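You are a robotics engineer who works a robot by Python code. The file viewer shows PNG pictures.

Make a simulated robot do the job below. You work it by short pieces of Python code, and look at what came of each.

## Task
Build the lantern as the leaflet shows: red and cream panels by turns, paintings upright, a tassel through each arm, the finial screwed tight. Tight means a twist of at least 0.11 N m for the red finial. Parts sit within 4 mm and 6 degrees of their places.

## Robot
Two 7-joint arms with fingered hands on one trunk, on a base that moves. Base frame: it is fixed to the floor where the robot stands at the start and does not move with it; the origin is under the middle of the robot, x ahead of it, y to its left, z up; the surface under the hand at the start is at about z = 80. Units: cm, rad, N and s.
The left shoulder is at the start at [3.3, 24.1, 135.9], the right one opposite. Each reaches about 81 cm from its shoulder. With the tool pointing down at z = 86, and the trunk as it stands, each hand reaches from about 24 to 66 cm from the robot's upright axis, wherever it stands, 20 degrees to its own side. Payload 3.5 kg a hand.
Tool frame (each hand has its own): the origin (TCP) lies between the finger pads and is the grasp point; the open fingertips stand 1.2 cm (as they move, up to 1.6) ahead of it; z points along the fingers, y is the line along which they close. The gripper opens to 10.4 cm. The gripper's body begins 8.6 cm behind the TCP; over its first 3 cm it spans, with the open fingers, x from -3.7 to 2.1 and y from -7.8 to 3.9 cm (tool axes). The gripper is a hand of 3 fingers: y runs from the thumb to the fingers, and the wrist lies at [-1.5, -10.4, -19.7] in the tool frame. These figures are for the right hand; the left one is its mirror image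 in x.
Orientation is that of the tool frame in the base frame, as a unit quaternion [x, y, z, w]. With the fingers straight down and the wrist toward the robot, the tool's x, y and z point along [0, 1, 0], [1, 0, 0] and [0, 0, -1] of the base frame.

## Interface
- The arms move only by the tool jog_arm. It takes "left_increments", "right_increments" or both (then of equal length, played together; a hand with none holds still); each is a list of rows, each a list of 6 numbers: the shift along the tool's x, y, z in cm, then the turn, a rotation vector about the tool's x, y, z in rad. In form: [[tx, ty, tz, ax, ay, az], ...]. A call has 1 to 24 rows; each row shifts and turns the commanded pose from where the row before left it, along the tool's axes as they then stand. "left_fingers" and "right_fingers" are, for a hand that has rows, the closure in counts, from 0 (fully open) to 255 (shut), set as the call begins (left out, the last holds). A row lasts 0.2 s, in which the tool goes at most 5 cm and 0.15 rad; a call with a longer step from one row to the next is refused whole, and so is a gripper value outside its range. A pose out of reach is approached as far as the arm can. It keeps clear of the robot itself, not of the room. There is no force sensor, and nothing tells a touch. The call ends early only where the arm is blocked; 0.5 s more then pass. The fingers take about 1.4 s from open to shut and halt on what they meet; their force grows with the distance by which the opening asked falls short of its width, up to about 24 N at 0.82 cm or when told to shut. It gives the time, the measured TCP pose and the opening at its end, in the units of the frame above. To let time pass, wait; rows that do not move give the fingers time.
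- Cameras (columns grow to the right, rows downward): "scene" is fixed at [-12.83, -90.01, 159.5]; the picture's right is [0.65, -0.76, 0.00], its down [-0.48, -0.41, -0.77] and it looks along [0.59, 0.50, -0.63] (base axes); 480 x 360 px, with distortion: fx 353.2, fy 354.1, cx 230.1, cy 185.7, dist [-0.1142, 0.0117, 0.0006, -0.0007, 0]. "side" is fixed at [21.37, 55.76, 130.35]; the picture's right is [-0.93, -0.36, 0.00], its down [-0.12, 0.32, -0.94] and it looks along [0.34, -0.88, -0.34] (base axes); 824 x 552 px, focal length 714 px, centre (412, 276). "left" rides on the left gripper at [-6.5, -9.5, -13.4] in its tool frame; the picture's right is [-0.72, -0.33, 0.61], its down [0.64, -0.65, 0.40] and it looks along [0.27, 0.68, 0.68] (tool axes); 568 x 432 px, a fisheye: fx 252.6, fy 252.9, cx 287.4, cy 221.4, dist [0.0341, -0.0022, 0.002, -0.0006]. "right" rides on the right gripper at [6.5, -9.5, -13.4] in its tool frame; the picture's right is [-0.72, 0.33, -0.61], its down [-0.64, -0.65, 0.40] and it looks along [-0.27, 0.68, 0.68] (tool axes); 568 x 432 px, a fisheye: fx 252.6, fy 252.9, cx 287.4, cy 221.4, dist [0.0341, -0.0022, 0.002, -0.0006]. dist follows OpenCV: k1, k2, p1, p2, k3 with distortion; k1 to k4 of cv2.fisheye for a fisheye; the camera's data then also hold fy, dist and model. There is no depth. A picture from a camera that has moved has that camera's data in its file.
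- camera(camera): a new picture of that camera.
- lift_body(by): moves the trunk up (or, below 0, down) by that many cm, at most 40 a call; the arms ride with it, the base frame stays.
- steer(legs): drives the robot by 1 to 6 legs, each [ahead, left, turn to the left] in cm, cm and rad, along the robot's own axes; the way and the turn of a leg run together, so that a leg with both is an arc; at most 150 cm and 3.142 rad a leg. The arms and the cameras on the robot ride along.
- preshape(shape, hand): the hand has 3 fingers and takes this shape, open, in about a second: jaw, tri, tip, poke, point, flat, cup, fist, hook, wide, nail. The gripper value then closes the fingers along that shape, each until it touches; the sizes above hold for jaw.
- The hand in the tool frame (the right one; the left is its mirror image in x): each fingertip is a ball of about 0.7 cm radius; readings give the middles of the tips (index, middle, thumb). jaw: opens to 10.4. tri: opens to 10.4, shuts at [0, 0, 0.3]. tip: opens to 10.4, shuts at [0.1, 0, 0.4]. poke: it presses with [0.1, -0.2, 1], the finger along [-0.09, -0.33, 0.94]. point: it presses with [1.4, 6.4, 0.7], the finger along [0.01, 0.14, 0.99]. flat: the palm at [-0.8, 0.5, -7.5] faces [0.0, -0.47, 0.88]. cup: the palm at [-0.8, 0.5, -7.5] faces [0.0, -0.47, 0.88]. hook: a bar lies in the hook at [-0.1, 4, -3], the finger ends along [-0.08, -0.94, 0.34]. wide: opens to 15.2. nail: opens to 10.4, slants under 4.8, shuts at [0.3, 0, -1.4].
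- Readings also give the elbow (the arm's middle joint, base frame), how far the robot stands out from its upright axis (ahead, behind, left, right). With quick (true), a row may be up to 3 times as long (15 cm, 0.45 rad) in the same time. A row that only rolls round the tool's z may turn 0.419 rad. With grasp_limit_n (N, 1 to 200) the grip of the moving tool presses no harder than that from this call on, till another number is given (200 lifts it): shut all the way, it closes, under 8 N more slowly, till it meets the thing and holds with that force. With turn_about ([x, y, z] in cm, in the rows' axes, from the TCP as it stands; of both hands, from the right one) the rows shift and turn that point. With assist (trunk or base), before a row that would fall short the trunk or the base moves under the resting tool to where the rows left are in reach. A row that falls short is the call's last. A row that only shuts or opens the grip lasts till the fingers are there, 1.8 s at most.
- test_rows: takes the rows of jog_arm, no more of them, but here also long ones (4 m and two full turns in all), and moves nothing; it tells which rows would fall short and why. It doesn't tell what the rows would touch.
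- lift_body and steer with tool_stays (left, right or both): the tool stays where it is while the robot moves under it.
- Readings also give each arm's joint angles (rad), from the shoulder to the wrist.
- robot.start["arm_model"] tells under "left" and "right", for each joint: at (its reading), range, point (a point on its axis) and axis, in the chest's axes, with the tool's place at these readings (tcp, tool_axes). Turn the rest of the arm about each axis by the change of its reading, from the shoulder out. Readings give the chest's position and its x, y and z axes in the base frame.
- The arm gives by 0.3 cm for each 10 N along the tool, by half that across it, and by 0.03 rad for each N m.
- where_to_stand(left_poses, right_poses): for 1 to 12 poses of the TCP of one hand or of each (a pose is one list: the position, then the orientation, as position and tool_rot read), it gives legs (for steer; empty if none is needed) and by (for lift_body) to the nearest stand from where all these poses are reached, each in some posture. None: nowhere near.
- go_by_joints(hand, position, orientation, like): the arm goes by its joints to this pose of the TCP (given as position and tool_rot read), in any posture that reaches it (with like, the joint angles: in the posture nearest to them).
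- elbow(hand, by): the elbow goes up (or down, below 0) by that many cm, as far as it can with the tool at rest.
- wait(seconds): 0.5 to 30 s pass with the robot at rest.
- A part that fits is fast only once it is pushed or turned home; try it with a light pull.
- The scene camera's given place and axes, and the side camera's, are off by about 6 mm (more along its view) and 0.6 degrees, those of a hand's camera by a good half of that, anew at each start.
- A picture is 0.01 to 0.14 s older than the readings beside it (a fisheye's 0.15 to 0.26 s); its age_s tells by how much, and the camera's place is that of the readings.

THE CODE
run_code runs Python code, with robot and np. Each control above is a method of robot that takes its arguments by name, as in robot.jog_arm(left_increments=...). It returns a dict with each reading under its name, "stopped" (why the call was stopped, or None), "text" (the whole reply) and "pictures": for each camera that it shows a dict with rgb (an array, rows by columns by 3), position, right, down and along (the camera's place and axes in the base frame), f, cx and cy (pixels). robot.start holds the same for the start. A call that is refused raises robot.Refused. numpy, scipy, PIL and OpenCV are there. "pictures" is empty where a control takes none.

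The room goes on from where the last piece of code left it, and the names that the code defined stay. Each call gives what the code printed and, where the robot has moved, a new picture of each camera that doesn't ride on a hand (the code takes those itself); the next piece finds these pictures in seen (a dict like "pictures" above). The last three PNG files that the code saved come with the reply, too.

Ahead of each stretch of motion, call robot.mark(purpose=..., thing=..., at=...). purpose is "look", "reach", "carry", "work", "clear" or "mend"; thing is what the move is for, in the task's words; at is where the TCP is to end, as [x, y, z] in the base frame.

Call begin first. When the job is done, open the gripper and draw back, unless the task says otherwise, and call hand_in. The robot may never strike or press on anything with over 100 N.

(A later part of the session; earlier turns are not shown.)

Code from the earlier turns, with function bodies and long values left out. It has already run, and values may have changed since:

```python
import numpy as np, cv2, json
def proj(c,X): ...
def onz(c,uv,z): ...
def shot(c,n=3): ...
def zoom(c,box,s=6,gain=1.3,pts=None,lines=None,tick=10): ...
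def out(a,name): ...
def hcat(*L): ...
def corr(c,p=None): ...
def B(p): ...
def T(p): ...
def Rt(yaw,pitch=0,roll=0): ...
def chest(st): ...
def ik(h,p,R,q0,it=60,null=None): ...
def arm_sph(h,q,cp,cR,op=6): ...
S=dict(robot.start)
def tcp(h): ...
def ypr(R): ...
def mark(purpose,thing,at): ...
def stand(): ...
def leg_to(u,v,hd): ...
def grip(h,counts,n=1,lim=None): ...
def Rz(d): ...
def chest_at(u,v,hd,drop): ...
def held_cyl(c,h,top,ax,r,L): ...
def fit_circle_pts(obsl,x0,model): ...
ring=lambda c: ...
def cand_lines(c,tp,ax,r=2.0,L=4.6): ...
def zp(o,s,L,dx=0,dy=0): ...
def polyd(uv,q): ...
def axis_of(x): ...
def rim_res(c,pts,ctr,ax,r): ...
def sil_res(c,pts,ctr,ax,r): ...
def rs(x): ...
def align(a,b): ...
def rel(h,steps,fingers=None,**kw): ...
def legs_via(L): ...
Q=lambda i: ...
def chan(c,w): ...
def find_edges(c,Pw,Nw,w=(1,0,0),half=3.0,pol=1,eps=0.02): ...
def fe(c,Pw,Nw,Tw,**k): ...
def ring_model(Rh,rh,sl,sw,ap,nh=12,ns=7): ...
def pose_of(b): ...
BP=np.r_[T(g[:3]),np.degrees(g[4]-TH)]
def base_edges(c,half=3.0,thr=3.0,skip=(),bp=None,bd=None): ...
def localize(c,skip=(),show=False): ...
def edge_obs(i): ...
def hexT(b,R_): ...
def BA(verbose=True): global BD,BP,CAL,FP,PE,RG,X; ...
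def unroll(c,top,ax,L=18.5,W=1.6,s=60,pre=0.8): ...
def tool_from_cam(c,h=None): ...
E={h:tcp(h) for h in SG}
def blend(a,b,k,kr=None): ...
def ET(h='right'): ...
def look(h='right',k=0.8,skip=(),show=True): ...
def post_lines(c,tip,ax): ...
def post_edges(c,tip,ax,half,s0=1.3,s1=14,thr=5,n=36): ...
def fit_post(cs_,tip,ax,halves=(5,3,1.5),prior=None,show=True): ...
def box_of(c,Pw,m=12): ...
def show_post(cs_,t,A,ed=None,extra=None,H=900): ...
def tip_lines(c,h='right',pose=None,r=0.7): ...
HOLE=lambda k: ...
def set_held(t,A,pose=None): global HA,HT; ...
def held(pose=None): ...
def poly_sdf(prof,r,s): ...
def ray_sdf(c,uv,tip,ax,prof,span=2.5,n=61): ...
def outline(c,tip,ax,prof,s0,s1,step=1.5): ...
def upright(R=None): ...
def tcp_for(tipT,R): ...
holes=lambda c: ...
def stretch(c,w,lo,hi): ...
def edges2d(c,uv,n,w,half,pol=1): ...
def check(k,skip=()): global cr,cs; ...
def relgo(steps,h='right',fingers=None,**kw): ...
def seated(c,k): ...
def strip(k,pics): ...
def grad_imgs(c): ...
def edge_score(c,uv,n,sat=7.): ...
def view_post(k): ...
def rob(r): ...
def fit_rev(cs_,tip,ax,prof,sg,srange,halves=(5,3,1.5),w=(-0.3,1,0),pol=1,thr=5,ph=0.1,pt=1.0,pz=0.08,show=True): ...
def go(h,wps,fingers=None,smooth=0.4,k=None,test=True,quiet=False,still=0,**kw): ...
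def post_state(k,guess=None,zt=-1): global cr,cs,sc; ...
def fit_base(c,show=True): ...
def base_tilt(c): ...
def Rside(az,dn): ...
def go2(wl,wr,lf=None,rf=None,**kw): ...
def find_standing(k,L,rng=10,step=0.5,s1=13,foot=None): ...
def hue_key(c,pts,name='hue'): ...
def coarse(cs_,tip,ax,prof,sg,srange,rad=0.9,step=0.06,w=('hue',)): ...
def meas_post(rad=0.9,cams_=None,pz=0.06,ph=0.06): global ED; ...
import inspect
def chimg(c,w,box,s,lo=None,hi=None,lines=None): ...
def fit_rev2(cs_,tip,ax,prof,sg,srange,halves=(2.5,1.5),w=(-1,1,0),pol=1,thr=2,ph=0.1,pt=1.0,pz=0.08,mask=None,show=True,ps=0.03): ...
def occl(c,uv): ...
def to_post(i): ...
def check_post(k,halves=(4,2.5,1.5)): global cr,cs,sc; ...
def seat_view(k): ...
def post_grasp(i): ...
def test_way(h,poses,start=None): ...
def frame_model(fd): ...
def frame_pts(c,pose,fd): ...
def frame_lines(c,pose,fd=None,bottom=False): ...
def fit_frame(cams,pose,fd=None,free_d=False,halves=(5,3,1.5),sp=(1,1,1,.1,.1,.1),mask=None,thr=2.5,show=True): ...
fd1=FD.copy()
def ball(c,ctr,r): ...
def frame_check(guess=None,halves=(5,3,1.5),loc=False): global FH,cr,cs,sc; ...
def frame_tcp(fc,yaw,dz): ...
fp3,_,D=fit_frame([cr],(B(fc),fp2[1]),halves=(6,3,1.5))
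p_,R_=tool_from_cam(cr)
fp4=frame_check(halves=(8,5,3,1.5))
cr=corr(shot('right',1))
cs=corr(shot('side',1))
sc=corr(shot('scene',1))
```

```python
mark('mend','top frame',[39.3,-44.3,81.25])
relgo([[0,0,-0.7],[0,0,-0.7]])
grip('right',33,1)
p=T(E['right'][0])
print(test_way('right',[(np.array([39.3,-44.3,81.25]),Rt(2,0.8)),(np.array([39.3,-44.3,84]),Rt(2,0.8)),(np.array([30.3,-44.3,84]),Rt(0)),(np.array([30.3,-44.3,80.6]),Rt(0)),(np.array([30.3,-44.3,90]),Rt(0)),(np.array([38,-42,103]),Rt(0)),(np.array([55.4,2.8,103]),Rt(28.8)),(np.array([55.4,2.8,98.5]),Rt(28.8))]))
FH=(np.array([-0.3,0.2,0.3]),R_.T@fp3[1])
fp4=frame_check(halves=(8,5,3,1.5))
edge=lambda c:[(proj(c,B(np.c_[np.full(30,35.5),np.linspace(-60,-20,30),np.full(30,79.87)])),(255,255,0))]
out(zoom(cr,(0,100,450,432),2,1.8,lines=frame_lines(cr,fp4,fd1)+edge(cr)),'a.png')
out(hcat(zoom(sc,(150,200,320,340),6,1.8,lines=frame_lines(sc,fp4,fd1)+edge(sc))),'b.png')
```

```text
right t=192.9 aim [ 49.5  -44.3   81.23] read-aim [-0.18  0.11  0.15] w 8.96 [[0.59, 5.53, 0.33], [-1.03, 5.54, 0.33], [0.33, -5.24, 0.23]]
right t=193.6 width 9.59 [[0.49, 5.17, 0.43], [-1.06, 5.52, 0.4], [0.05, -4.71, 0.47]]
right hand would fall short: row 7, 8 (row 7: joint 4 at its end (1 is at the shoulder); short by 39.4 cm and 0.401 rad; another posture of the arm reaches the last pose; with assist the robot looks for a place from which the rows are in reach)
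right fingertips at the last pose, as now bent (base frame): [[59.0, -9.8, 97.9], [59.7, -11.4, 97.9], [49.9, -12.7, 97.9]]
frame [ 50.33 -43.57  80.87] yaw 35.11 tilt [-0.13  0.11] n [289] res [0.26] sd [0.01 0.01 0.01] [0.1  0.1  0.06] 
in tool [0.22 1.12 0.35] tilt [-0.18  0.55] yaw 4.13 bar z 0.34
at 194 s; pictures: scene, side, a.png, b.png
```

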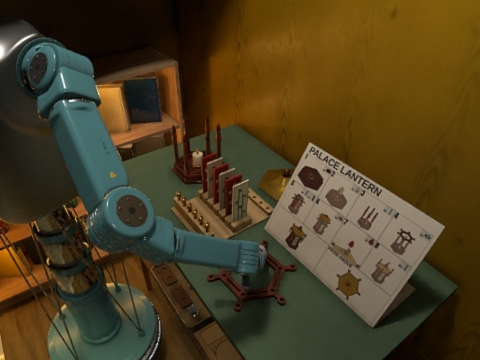

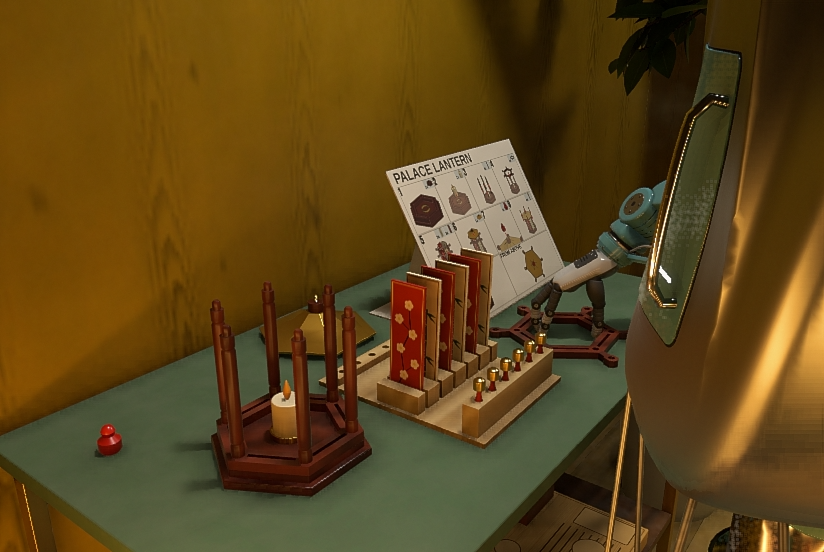

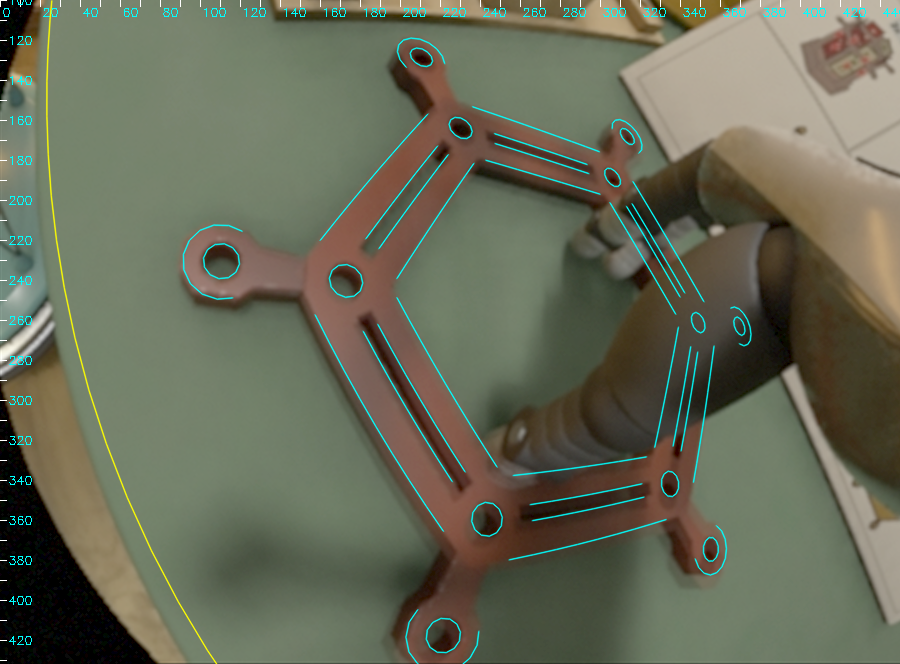

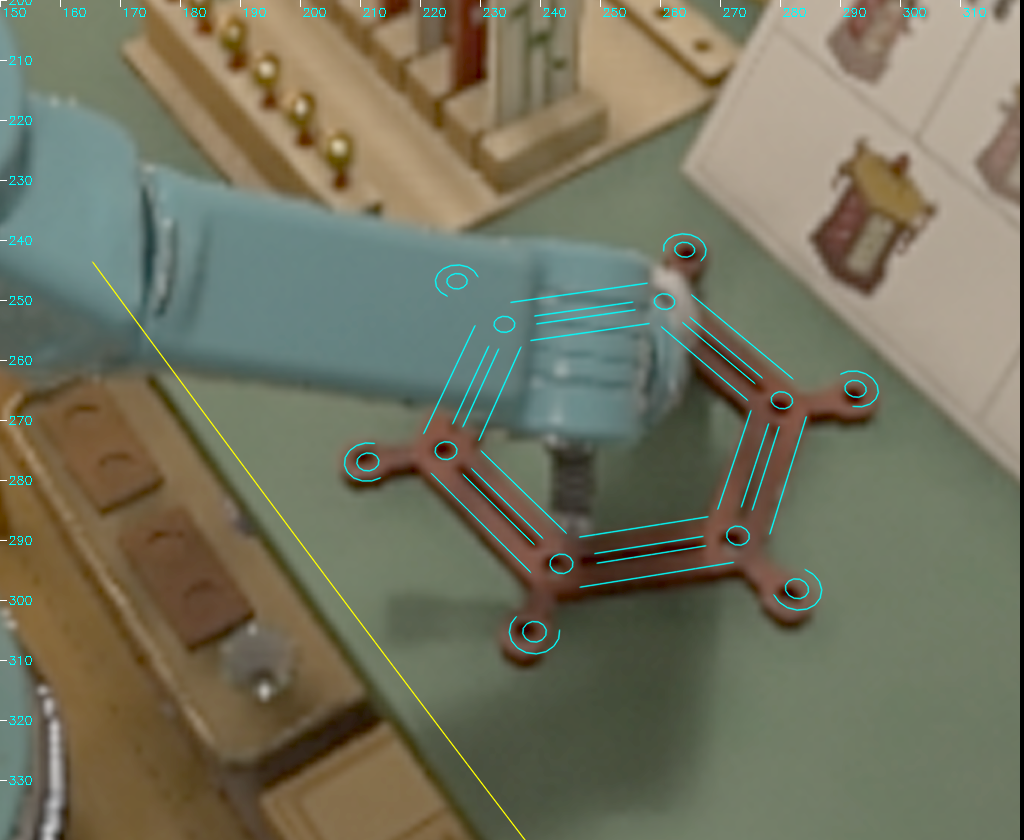

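```python
def table_edge(c,vs,u0=34.5,half=8):
    Pw=B(np.c_[np.full(len(vs),u0),vs,np.full(len(vs),79.87)]); N=np.tile(B([1,0,0]),(len(vs),1)); Tn=np.tile(B([0,1,0]),(len(vs),1))
    e,n,b=fe(c,Pw,N,Tn,half=half,w=(-1,1,0)); X_=np.array([T(onz(c,q,79.87)).ravel() for q in e]); return np.c_[X_[:,:2],b]
print(table_edge(cr,np.arange(-52,-34,2.))); print(table_edge(sc,np.arange(-62,-36,3.),half=5))
for yw in (0,-15):
  print(test_way('right',[(np.array([38,-44.3,81.25]),Rt(yw+2,0.8)),(np.array([38,-44.3,84]),Rt(yw+2,0.8)),(np.array([29,-44.3,84]),Rt(yw)),(np.array([29,-44.3,80.6]),Rt(yw)),(np.array([29,-44.3,84]),Rt(yw)),(np.array([42,-45,90]),Rt(0)),(np.array([48,-44,103]),Rt(0)),(np.array([58,-15,103]),Rt(15)),(np.array([55.4,2.8,103]),Rt(28.8)),(np.array([55.4,2.8,98.5]),Rt(28.8))]))
```

```text
[[ 34.04 -52.11   0.  ]
 [ 34.13 -50.07   0.  ]
 [ 34.6  -47.99   0.  ]
 [ 34.9  -45.97   7.26]
 [ 34.93 -43.99   7.53]
 [ 34.94 -42.01   0.  ]
 [ 34.96 -40.03   0.  ]
 [ 34.43 -37.99   1.29]
 [ 34.26 -35.96   2.4 ]]
[[ 33.49 -62.04   0.  ]
 [ 33.93 -59.03   6.22]
 [ 33.79 -56.05   6.66]
 [ 33.8  -53.06   5.97]
 [ 33.96 -50.05   6.82]
 [ 34.04 -47.05   7.26]
 [ 34.14 -44.04   7.95]
 [ 34.19 -41.04   7.48]
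 [ 33.73 -38.12   4.83]]
every row is in reach
right fingertips at the last pose, as now bent (base frame): [[58.4, -10.0, 97.8], [59.3, -11.5, 98.0], [50.6, -12.5, 97.9]]
every row is in reach
right fingertips at the last pose, as now bent (base frame): [[58.4, -10.0, 97.8], [59.3, -11.5, 98.0], [50.6, -12.5, 97.9]]
at 194 s; pictures: scene, side
```

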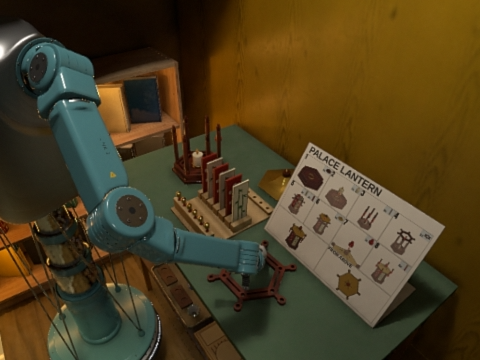

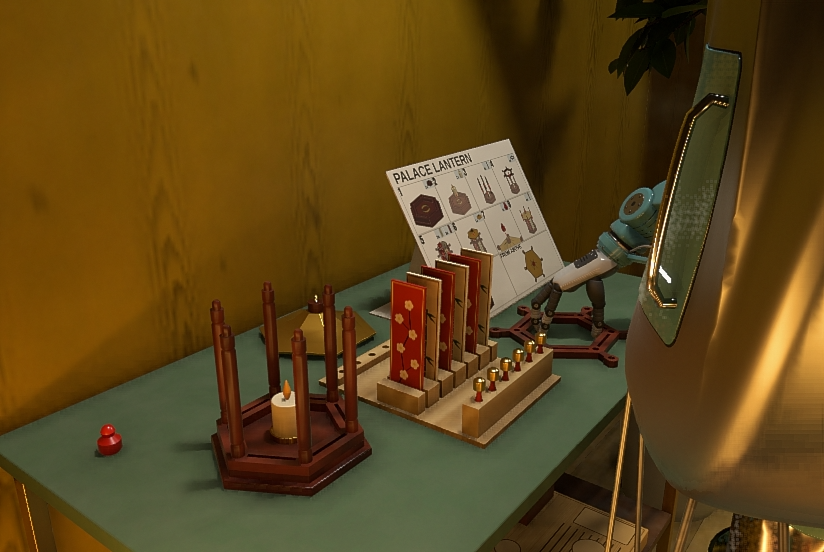

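```python
mark('mend','top frame',[38.35,-44.5,81.3])
go('right',[(np.array([38.35,-44.5,81.3]),Rt(0,0.8),1.4,0.07)],still=1)
FH=(np.array([-0.1,0.5,0.4]),FH[1]@Rz(-1))
fp4=frame_check(halves=(10,6,3,1.5))
edge=lambda c:[(proj(c,B(np.c_[np.full(30,34.9),np.linspace(-60,-20,30),np.full(30,79.87)])),(255,255,0))]
out(zoom(cr,(50,100,450,432),3,1.8,lines=frame_lines(cr,fp4,fd1)+edge(cr)),'a.png')
out(hcat(zoom(sc,(150,220,320,350),6,1.8,lines=frame_lines(sc,fp4,fd1)+edge(sc))),'b.png')
```

```text
right t=196.6 aim [ 38.35 -44.5   81.3 ] read-aim [-0.19 -0.18  0.07] [-0.14  0.05 -0.38] w 8.74 q [-1.12  0.92  0.1   1.61  2.    0.22 -0.77] elb [ 14.9  -47.7  125.77]
frame [ 38.32 -45.36  80.99] yaw -4.91 tilt [ 0.07 -0.1 ] n [250] res [0.2] sd [0.01 0.01 0.01] [0.14 0.11 0.07] 
in tool [-0.57  0.14  0.35] tilt [-0.19  0.92] yaw -4.71 bar z 0.35
at 197 s; pictures: scene, side, a.png, b.png
```

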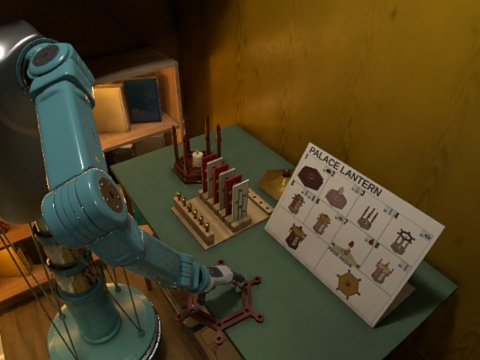

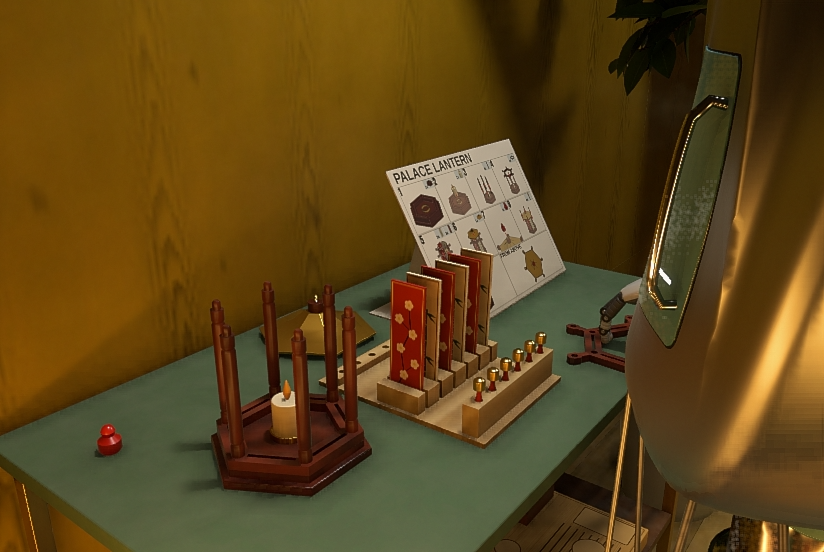

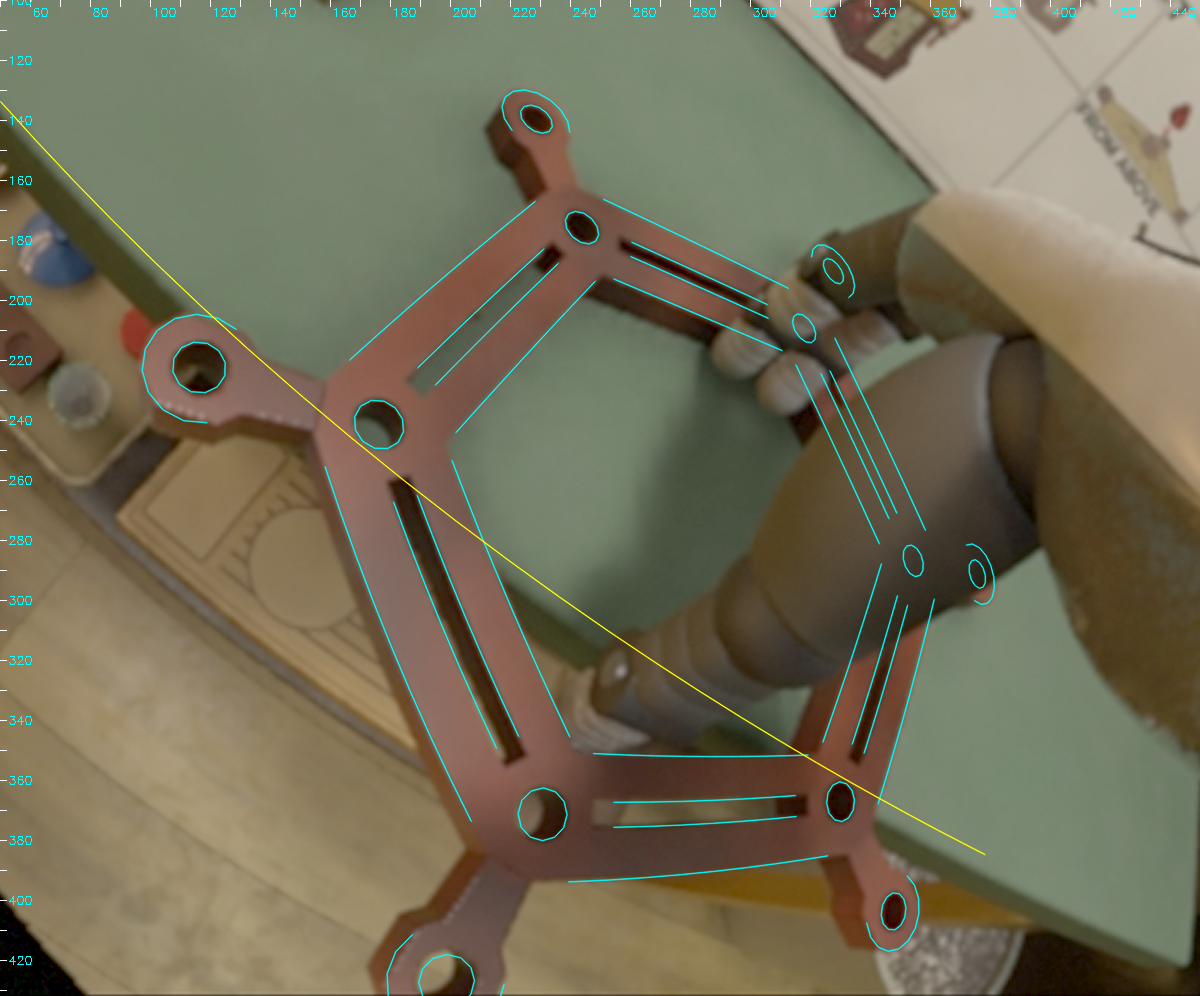

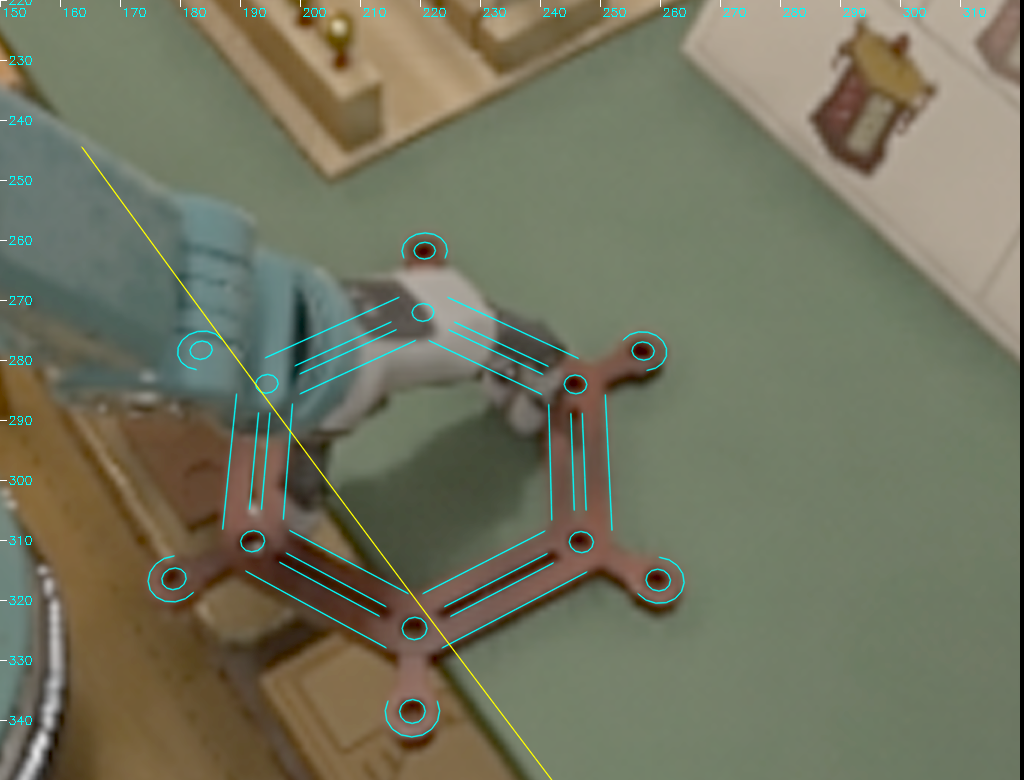

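```python
e_=table_edge(cr,np.r_[np.arange(-58,-52,1.5),np.arange(-44.5,-42,1.),np.arange(-33,-27,1.5)],u0=34.3,half=5); print(e_)
def corner_tcp(fp,dz,pitch=-1.5):
    c=T(fp[0]); xx=T(fp[1][:,0]); a=np.degrees(np.arctan2(xx[1],xx[0])); R=Rt(a+1.5,pitch)
    e=np.array([np.cos(np.radians(a)),np.sin(np.radians(a)),0])
    return c-9.15*e-T(R[:,0])*(-0.12)+[0,0,dz],R
g,R=corner_tcp(fp4,0); g[0]-=0.9; print(g)
print(test_way('right',[(np.array([37.4,-44.5,81.3]),E['right'][1]),(np.array([37.4,-44.5,83.6]),E['right'][1]),(g+[0,0,2.6],R),(g+[0,0,-0.5],R),(g+[0,0,3],R),(np.array([42,-45,90]),Rt(0)),(np.array([48,-44,103]),Rt(0)),(np.array([58,-15,103]),Rt(15)),(np.array([55.4,2.8,103]),Rt(28.8)),(np.array([55.4,2.8,98.5]),Rt(28.8))]))
```

```text
[[ 34.3  -58.     3.08]
 [ 34.24 -56.48   3.14]
 [ 33.83 -54.84   0.  ]
 [ 33.85 -53.36   0.  ]
 [ 34.39 -44.51   1.98]
 [ 34.49 -43.52   2.16]
 [ 34.18 -42.49   8.77]
 [ 33.96 -33.02   0.  ]
 [ 34.65 -31.46   0.  ]
 [ 34.63 -29.96   2.73]
 [ 33.94 -28.55   0.  ]]
[ 28.31 -44.46  80.99]
right hand would fall short: row 8, 9, 10 (row 8: joint 2, 5 at its end (1 is at the shoulder); short by 6.7 cm and 0.052 rad; another posture of the arm reaches the last pose; with assist the robot looks for a place from which the rows are in reach)
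right fingertips at the last pose, as now bent (base frame): [[59.1, -9.7, 98.3], [59.6, -11.3, 98.1], [49.1, -12.7, 98.1]]
at 197 s; pictures: scene, side
```

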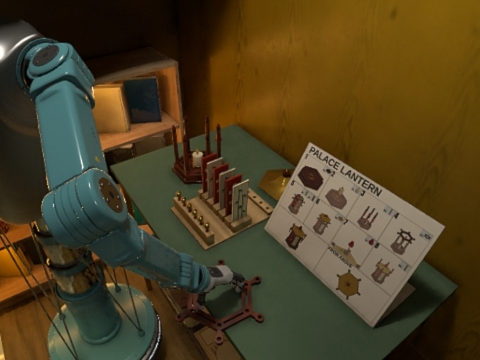

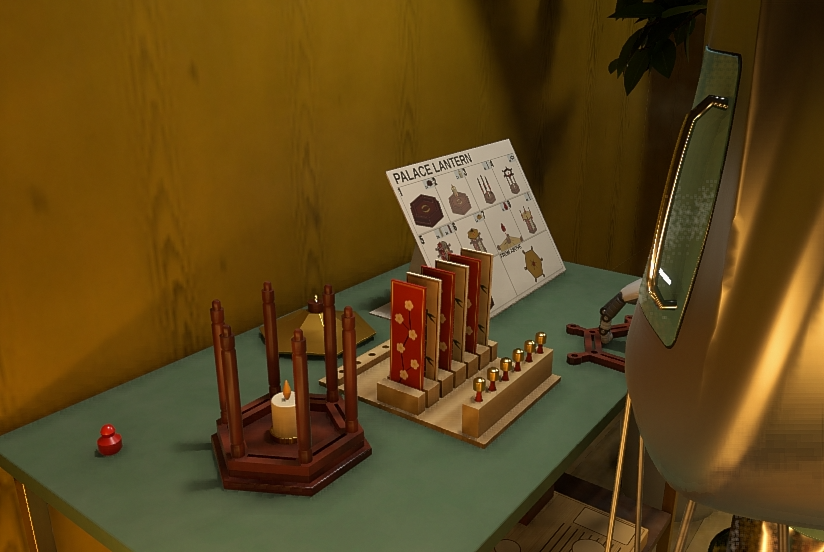

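```python
pre=[(np.array([37.4,-44.5,81.3]),E['right'][1]),(np.array([37.4,-44.5,83.6]),E['right'][1]),(g+[0,0,2.6],R),(g+[0,0,-0.5],R),(g+[0,0,3],R)]
post=[(np.array([55.4,2.8,103]),Rt(28.8)),(np.array([55.4,2.8,98.5]),Rt(28.8))]
V={'a':[((42,-45,86),15),((46,-44,103),20),((58,-15,103),25)],
'b':[((40,-45,84),-10),((46,-44,103),-10),((58,-15,103),15)],
'c':[((42,-44,92),0),((54,-38,103),0),((60,-15,103),15)],
'd':[((40,-44,86),30),((46,-44,103),30),((58,-15,103),30)],
'e':[((36,-46,100),20),((46,-44,103),30),((58,-15,103),30)],
'f':[((42,-44,86),-25),((48,-44,103),-25),((58,-15,103),0)],
}
for k,v in V.items():
    print(k,test_way('right',pre+[(np.array(p_,float),Rt(y)) for p_,y in v]+post).split('\n')[0][:200])
print(S['right_joint angles'],T(S['right_elbow']))
cp,cR=chest(S); q=np.array(S['right_joint angles'])
for nm,pp,RR in [('now',T(E['right'][0]),E['right'][1]),('grasp',g,R)]:
    for nl in ([-1.1,.9,.1,1.6,2,.2,-.8],[-0.9,.6,.2,1.6,1.5,-.3,-.3],[-0.8,.4,.3,1.6,1.0,-.5,0],[-0.7,.2,.3,1.6,0.5,-.5,0.3]):
        q_,e=ik('right',cR.T@(B(pp)-cp),cR.T@RR,nl,null=np.array(nl)); A=arm_sph('right',q_,cp,cR); print(nm,q_,'%.2f'%e,T(A[14,:3]))
```

```text
a right hand would fall short: row 8, 9, 10 (row 8: joint 2, 5 at its end (1 is at the shoulder); short by 0.8 cm and 0.0 rad; another posture of the arm reaches the last pose; with assist the robot loo
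b right hand would fall short: row 8, 9, 10 (row 8: joint 2, 5 at its end (1 is at the shoulder); short by 8.0 cm and 0.105 rad; another posture of the arm reaches the last pose; with assist the robot l
c right hand would fall short: row 8, 9, 10 (row 8: joint 2, 5 at its end (1 is at the shoulder); short by 7.3 cm and 0.07 rad; another posture of the arm reaches the last pose; with assist the robot lo
d every row is in reach
e right hand would fall short: row 9, 10 (row 9: joint 2, 5 at its end (1 is at the shoulder); short by 16.5 cm and 0.035 rad; another posture of the arm reaches the last pose; with assist the robot loo
f right hand would fall short: row 8, 9, 10 (row 8: joint 2, 5 at its end (1 is at the shoulder); short by 18.5 cm and 0.262 rad; another posture of the arm reaches the last pose; with assist the robot 
[-1.117, 0.922, 0.099, 1.611, 1.998, 0.218, -0.768] [ 14.9  -47.7  125.77]
now [-1.11  0.91  0.11  1.61  2.01  0.2  -0.8 ] 0.00 [ 14.67 -47.26 125.62]
now [-0.97  0.53  0.44  1.61  1.17 -0.24 -0.36] 0.00 [  7.65 -41.6  119.93]
now [-1.01  0.61  0.37  1.61  1.03 -0.15 -0.13] 0.00 [  8.81 -43.18 121.37]
now [-1.04  0.68  0.31  1.61  0.64 -0.09  0.34] 0.00 [ 10.   -44.39 122.52]
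grasp [-1.15  0.54  0.29  1.66  1.42  0.05 -0.48] 4.25 [  5.47 -42.59 123.79]
grasp [-1.15  0.53  0.31  1.66  1.28  0.03 -0.36] 3.81 [  5.09 -42.29 123.7 ]
grasp [-1.15  0.51  0.32  1.66  0.93  0.02 -0.03] 3.44 [  4.77 -42.03 123.63]
grasp [-1.15  0.51  0.33  1.66  0.54  0.01  0.36] 3.28 [  4.65 -41.93 123.6 ]
at 197 s; pictures: scene, side
```

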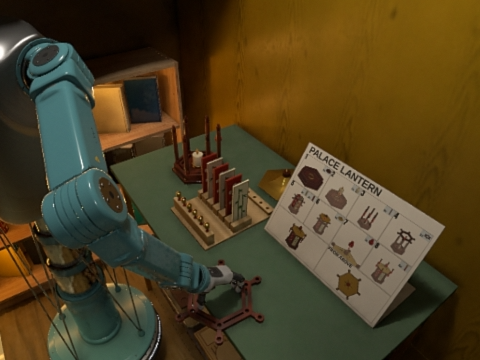

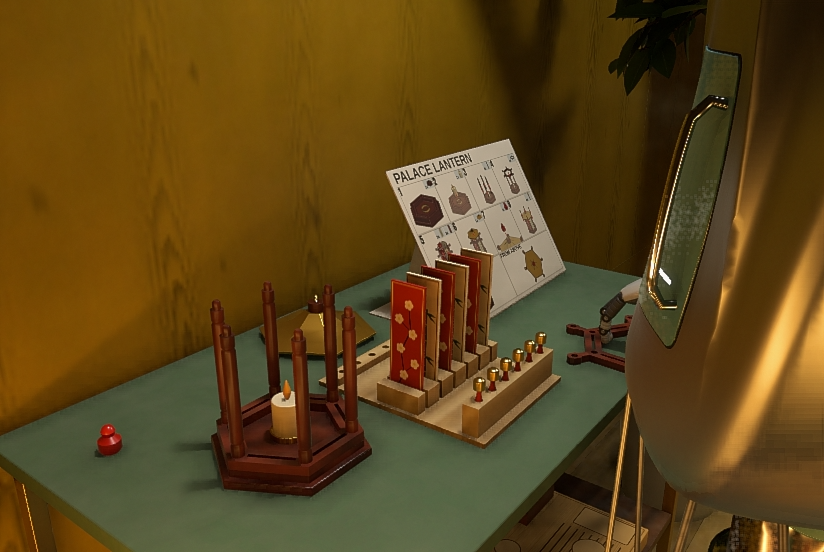

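```python
p=T(E['right'][0])
relgo([[-0.55,0,0],[-0.55,0,0]])
g,R=corner_tcp(fp4,0); g[0]-=0.9; g-=T(tool_from_cam(cr)[0])-p
mark('reach','top frame',g+[0,0,-0.4])
p=T(E['right'][0])
go('right',[(p+[0,0,0.1],None,0.1),(p+[0,0,2.6],None,1.5),(g+[0,0,2.7],R,2.5)],fingers=60,still=1)
fp5=frame_check(guess=(fp4[0]+B([-0.9,0,0]),fp4[1]),halves=(8,5,3,1.5))
out(zoom(cr,(100,60,450,400),3,1.8,lines=frame_lines(cr,fp5,fd1)),'a.png')
out(hcat(zoom(sc,(150,220,320,350),6,1.8,lines=frame_lines(sc,fp5,fd1))),'b.png')
print(table_edge(cr,np.r_[np.arange(-47,-42,1.),np.arange(-33,-27,1.5)],u0=34.3,half=4))
```

```text
right t=197.5 aim [ 37.26 -44.52  81.28] read-aim [0.02 0.03 0.16] w 8.8 [[0.56, 5.36, 0.47], [-1.1, 5.24, 0.35], [0.02, -5.28, 0.21]]
right t=201.7 aim [ 28.49 -44.19  83.64] read-aim [-0.07  0.01  0.29] [-0.06 -0.19  0.08] w 7.72 q [-0.69  1.44 -1.13  1.78  2.04  1.02 -0.23] elb [ 27.74 -48.26 130.16]
frame [ 37.23 -44.96  80.96] yaw -1.97 tilt [-0.    0.03] n [228] res [0.23] sd [0.04 0.02 0.05] [0.19 0.17 0.12] 
in tool [-0.2   8.66  2.68] tilt [-0.02 -1.12] yaw 1.32 bar z 2.85
[[ 34.14 -46.96   1.96]
 [ 34.21 -45.98   2.31]
 [ 34.29 -45.     2.7 ]
 [ 34.36 -44.01   2.86]
 [ 34.32 -43.     2.89]
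 [ 34.51 -32.97   2.69]
 [ 34.36 -31.49   2.37]
 [ 34.59 -29.94   3.04]
 [ 34.47 -28.46   2.88]]
at 202 s; pictures: scene, side, a.png, b.png
```

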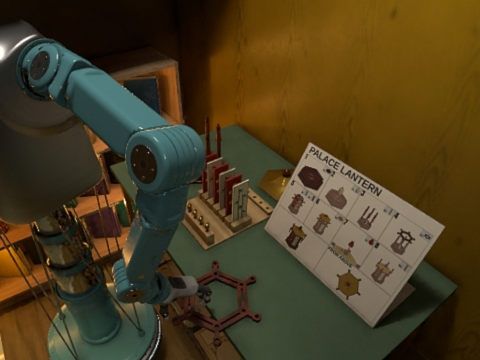

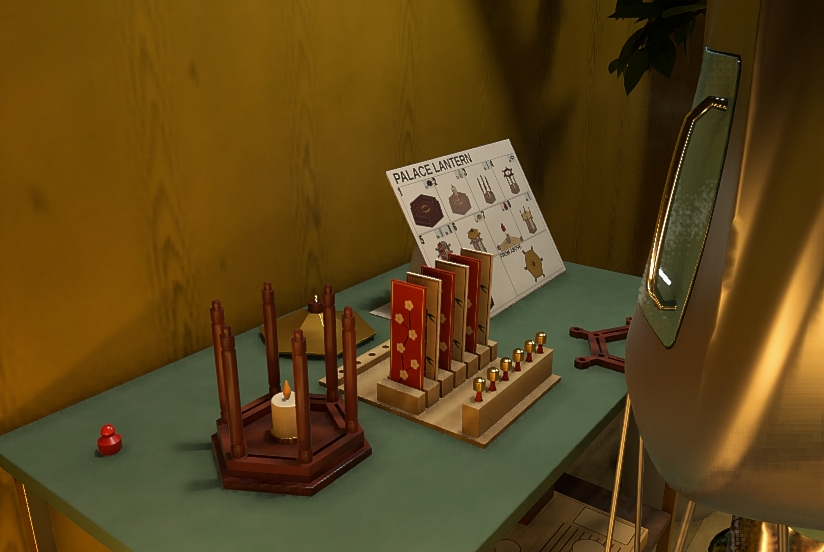

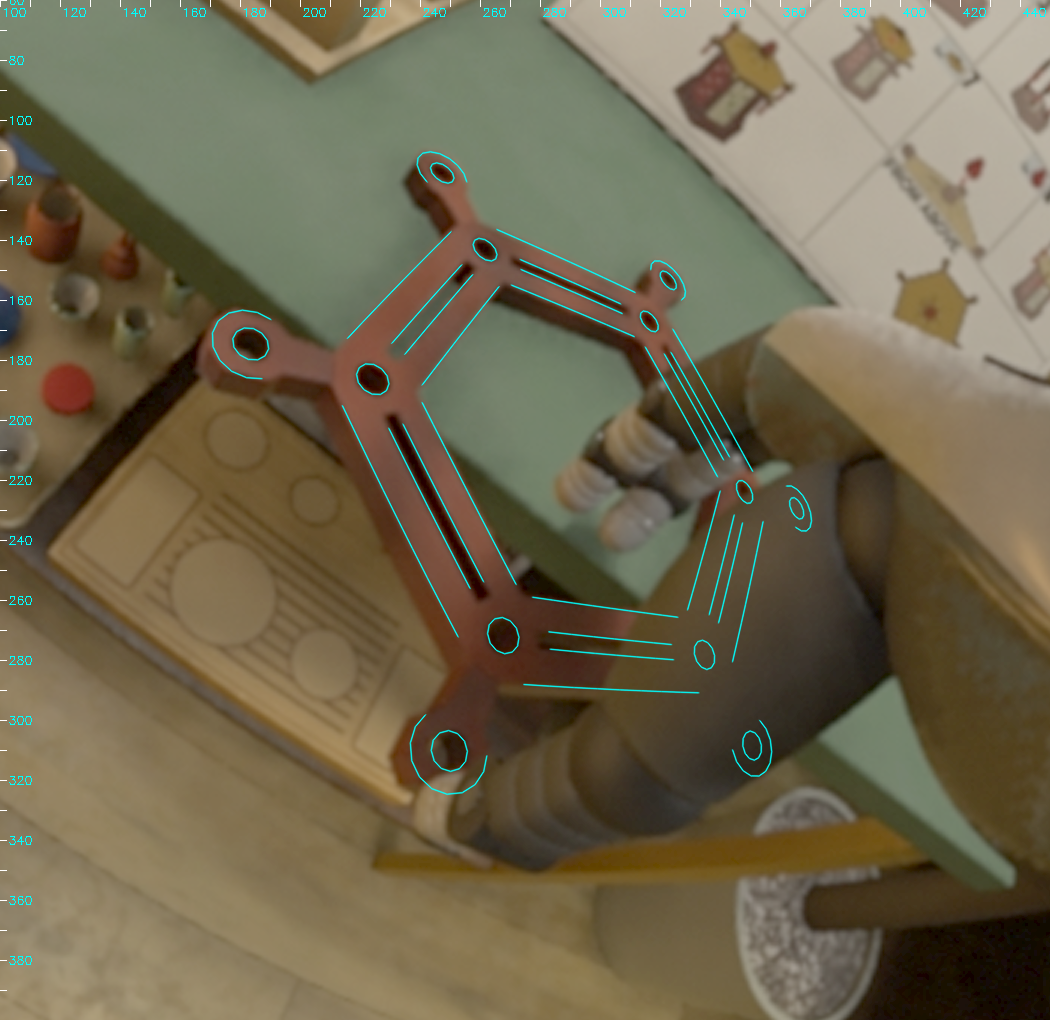

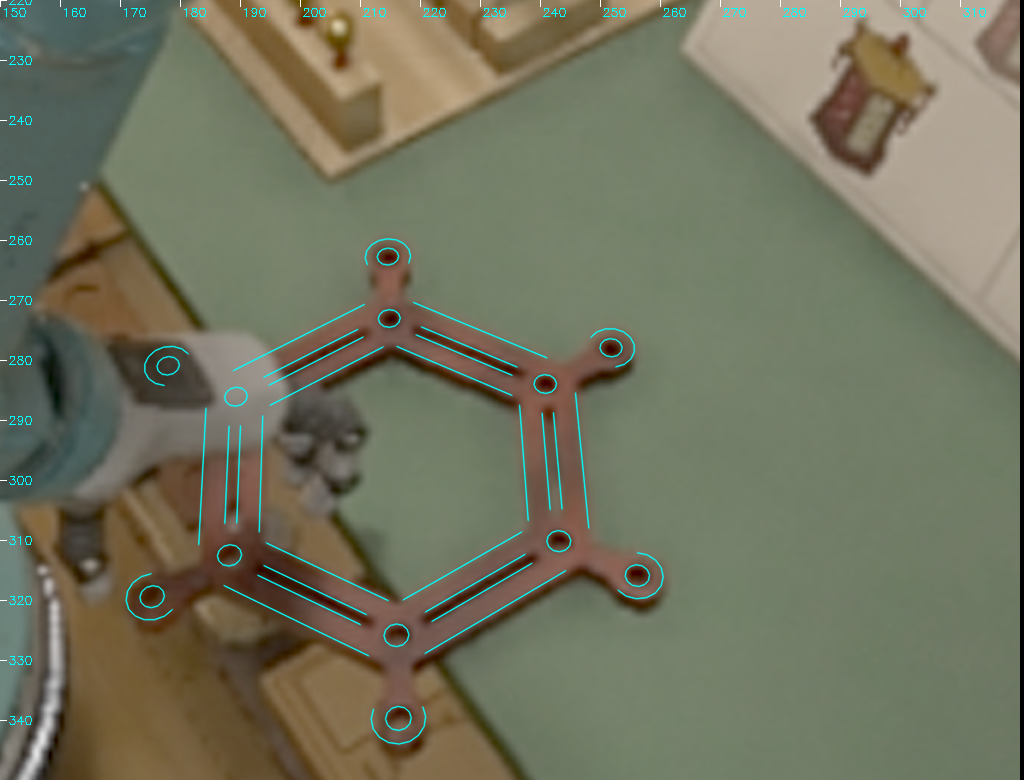

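```python
E['right']=tool_from_cam(cr)
def corner_tcp(fp,pitch=-0.8):
    xx=T(fp[1][:,0]); a=np.degrees(np.arctan2(xx[1],xx[0])); R=Rt(a+2.3,pitch)
    return T(fp[0]-R@np.array([-0.45,9.1,-0.35-9.1*np.sin(np.radians(-pitch))])),R
g,R=corner_tcp(fp5); print(g,ypr(R),T(E['right'][0]))
pre=[(g,R),(g+[0,0,3],R)]
V={'a':[((42,-45,86),15),((46,-44,103),20),((58,-15,103),25)],
'c':[((42,-44,92),0),((54,-38,103),0),((60,-15,103),15)],
'd':[((40,-44,86),30),((46,-44,103),30),((58,-15,103),30)],
'd2':[((42,-47,85),35),((46,-47,103),35),((58,-15,103),35)],
'd3':[((45,-47,85),45),((50,-47,103),45),((58,-15,103),35)],
'f':[((42,-44,86),-25),((48,-44,103),-25),((58,-15,103),0)],
}
for k,v in V.items():
    print(k,test_way('right',pre+[(np.array(p_,float),Rt(y)) for p_,y in v]+post).split('\n')[0][:200])
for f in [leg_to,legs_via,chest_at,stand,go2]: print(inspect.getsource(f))
```

```text
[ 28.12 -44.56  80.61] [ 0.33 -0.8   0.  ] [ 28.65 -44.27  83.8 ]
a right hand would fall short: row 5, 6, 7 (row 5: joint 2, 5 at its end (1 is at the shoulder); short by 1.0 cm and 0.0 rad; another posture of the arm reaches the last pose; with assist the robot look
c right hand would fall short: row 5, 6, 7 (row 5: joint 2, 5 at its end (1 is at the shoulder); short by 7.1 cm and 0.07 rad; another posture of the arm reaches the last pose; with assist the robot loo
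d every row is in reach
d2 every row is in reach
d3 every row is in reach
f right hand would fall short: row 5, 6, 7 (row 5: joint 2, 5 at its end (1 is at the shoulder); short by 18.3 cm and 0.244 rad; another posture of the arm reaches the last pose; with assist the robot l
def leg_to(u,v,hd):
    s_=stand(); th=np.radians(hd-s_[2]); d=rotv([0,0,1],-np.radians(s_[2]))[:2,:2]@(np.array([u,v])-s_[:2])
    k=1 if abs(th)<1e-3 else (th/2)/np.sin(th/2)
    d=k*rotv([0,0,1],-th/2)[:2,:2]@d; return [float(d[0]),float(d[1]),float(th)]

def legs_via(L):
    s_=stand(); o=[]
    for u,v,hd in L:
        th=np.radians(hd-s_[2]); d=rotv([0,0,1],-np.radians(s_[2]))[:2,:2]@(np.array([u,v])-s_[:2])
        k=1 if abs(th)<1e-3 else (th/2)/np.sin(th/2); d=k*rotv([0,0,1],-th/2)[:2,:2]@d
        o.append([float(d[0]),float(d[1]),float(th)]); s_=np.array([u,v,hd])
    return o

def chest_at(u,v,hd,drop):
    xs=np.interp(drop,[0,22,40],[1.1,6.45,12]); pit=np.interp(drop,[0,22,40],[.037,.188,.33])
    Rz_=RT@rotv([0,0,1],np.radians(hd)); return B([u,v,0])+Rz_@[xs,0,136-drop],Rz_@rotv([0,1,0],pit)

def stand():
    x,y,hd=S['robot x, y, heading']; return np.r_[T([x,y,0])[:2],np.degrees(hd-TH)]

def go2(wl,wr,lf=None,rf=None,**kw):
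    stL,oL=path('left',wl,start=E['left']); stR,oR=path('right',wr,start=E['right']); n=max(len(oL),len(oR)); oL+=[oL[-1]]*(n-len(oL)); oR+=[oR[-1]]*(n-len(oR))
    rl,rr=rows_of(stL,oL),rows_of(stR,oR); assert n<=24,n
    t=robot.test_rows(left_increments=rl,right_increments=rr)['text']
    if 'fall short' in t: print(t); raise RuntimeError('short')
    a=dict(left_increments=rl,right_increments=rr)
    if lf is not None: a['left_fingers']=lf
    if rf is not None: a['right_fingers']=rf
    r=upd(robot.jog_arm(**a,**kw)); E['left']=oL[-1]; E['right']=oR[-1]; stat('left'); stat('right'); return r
at 202 s; pictures: scene, side
```

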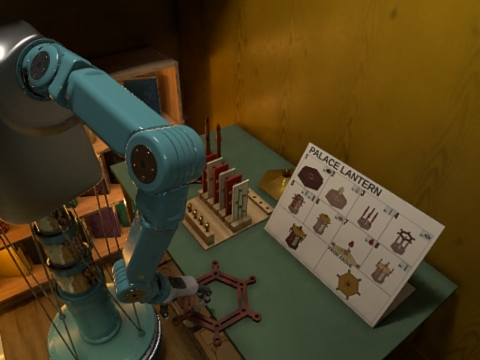

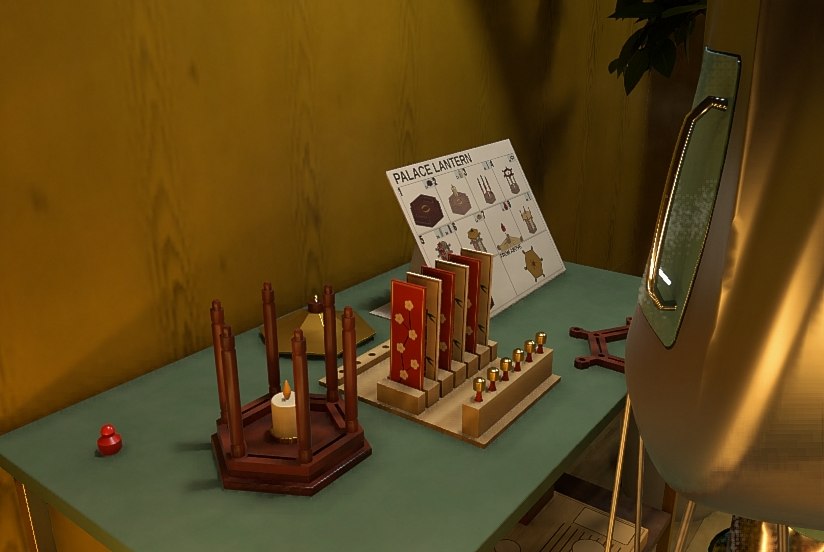

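```python
go('right',[(g+[0,0,2.3],R,0.8),(g,R,1.2)],still=1,k=0)
fp5=frame_check(guess=fp5,halves=(5,3,1.5))
out(zoom(cr,(160,100,400,380),4,1.8,lines=frame_lines(cr,fp5,fd1)),'a.png')
out(hcat(zoom(sc,(150,270,250,350),10,1.8)),'b.png')
```

```text
right t=203.3 aim [ 28.12 -44.56  80.61] read-aim [-0.3   0.08  0.02] [ 0.08  0.44 -0.13] w 7.72 q [-0.65  1.32 -1.13  1.62  1.94  0.94 -0.21] elb [ 25.59 -48.11 127.47]
frame [ 37.34 -45.02  80.89] yaw -1.86 tilt [ 0.1  -0.01] n [225] res [0.23] sd [0.04 0.01 0.03] [0.15 0.11 0.12] 
in tool [-0.41  9.48 -0.61] tilt [-0.02 -1.17] yaw -2.13 bar z -0.42
at 203 s; pictures: scene, side, a.png, b.png
```

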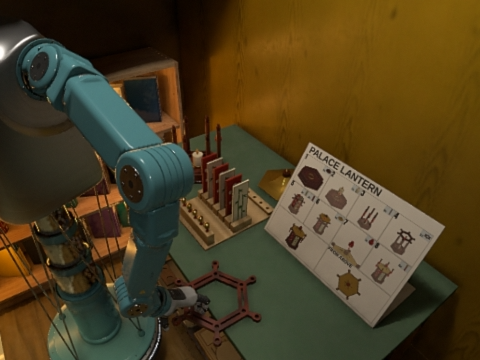

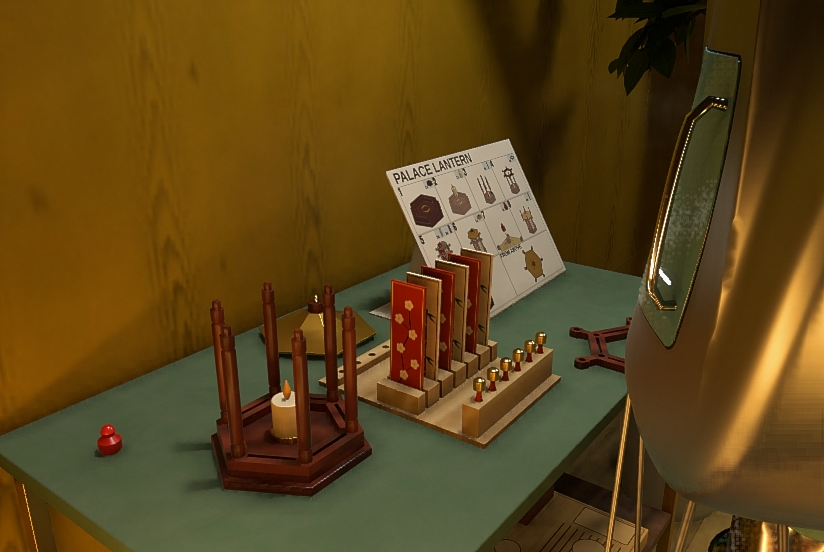

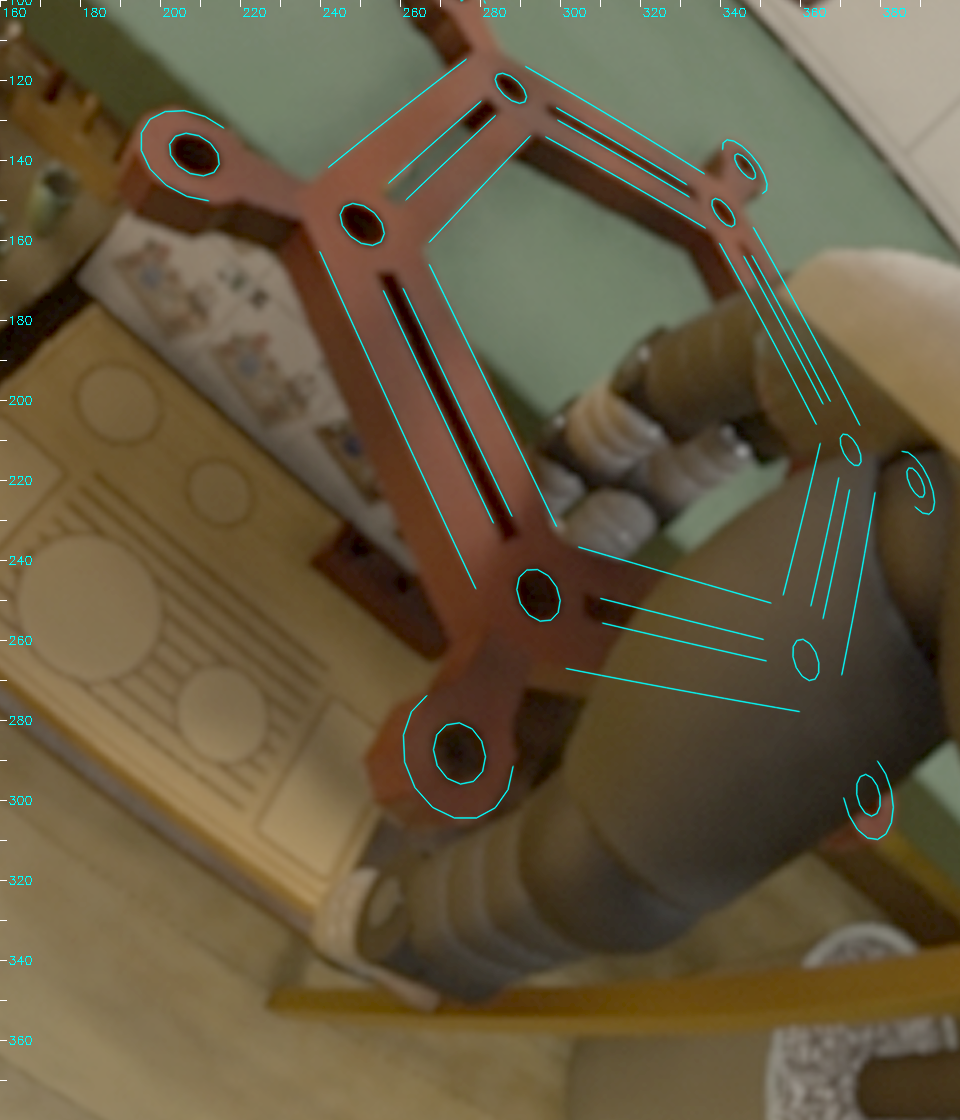

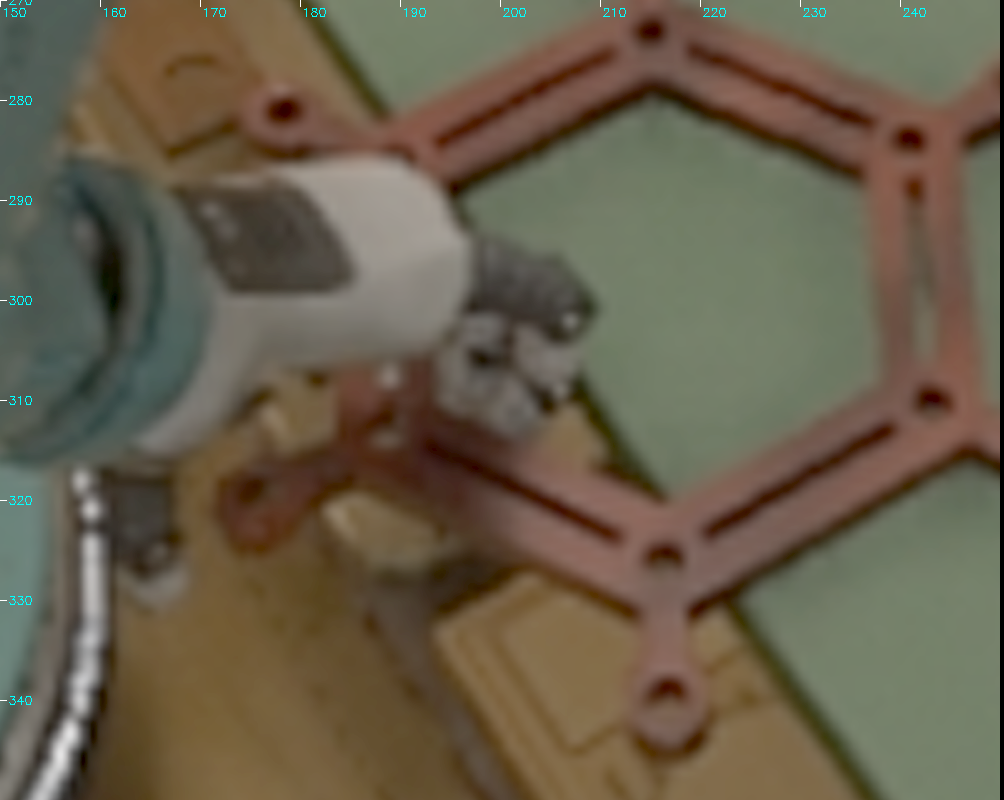

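```python
relgo([[0.38,0,0.05]])
grip('right',104,3)
fp5=frame_check(guess=fp5,halves=(5,3,1.5))
out(zoom(cr,(160,100,400,380),4,1.8,lines=frame_lines(cr,fp5,fd1)),'a.png')
out(hcat(zoom(sc,(150,270,250,350),10,1.8)),'b.png')
```

```text
right t=203.8 aim [ 28.5  -44.56  80.66] read-aim [-0.3   0.05 -0.18] w 7.72 [[0.63, 4.72, 0.46], [-1.09, 4.62, 0.51], [0.05, -4.68, 0.34]]
right t=205.3 width 5.82 [[0.63, 3.68, 0.41], [-1.12, 3.67, 0.36], [-0.03, -3.83, 0.28]]
frame [ 36.86 -45.39  81.02] yaw -4.85 tilt [0.42 0.98] n [71] res [0.66] sd [0.08 0.04 0.09] [0.43 0.38 0.23] 
in tool [-0.77  8.51 -0.7 ] tilt [ 1.   -0.75] yaw -5.05 bar z -0.59
at 205 s; pictures: scene, side, a.png, b.png
```

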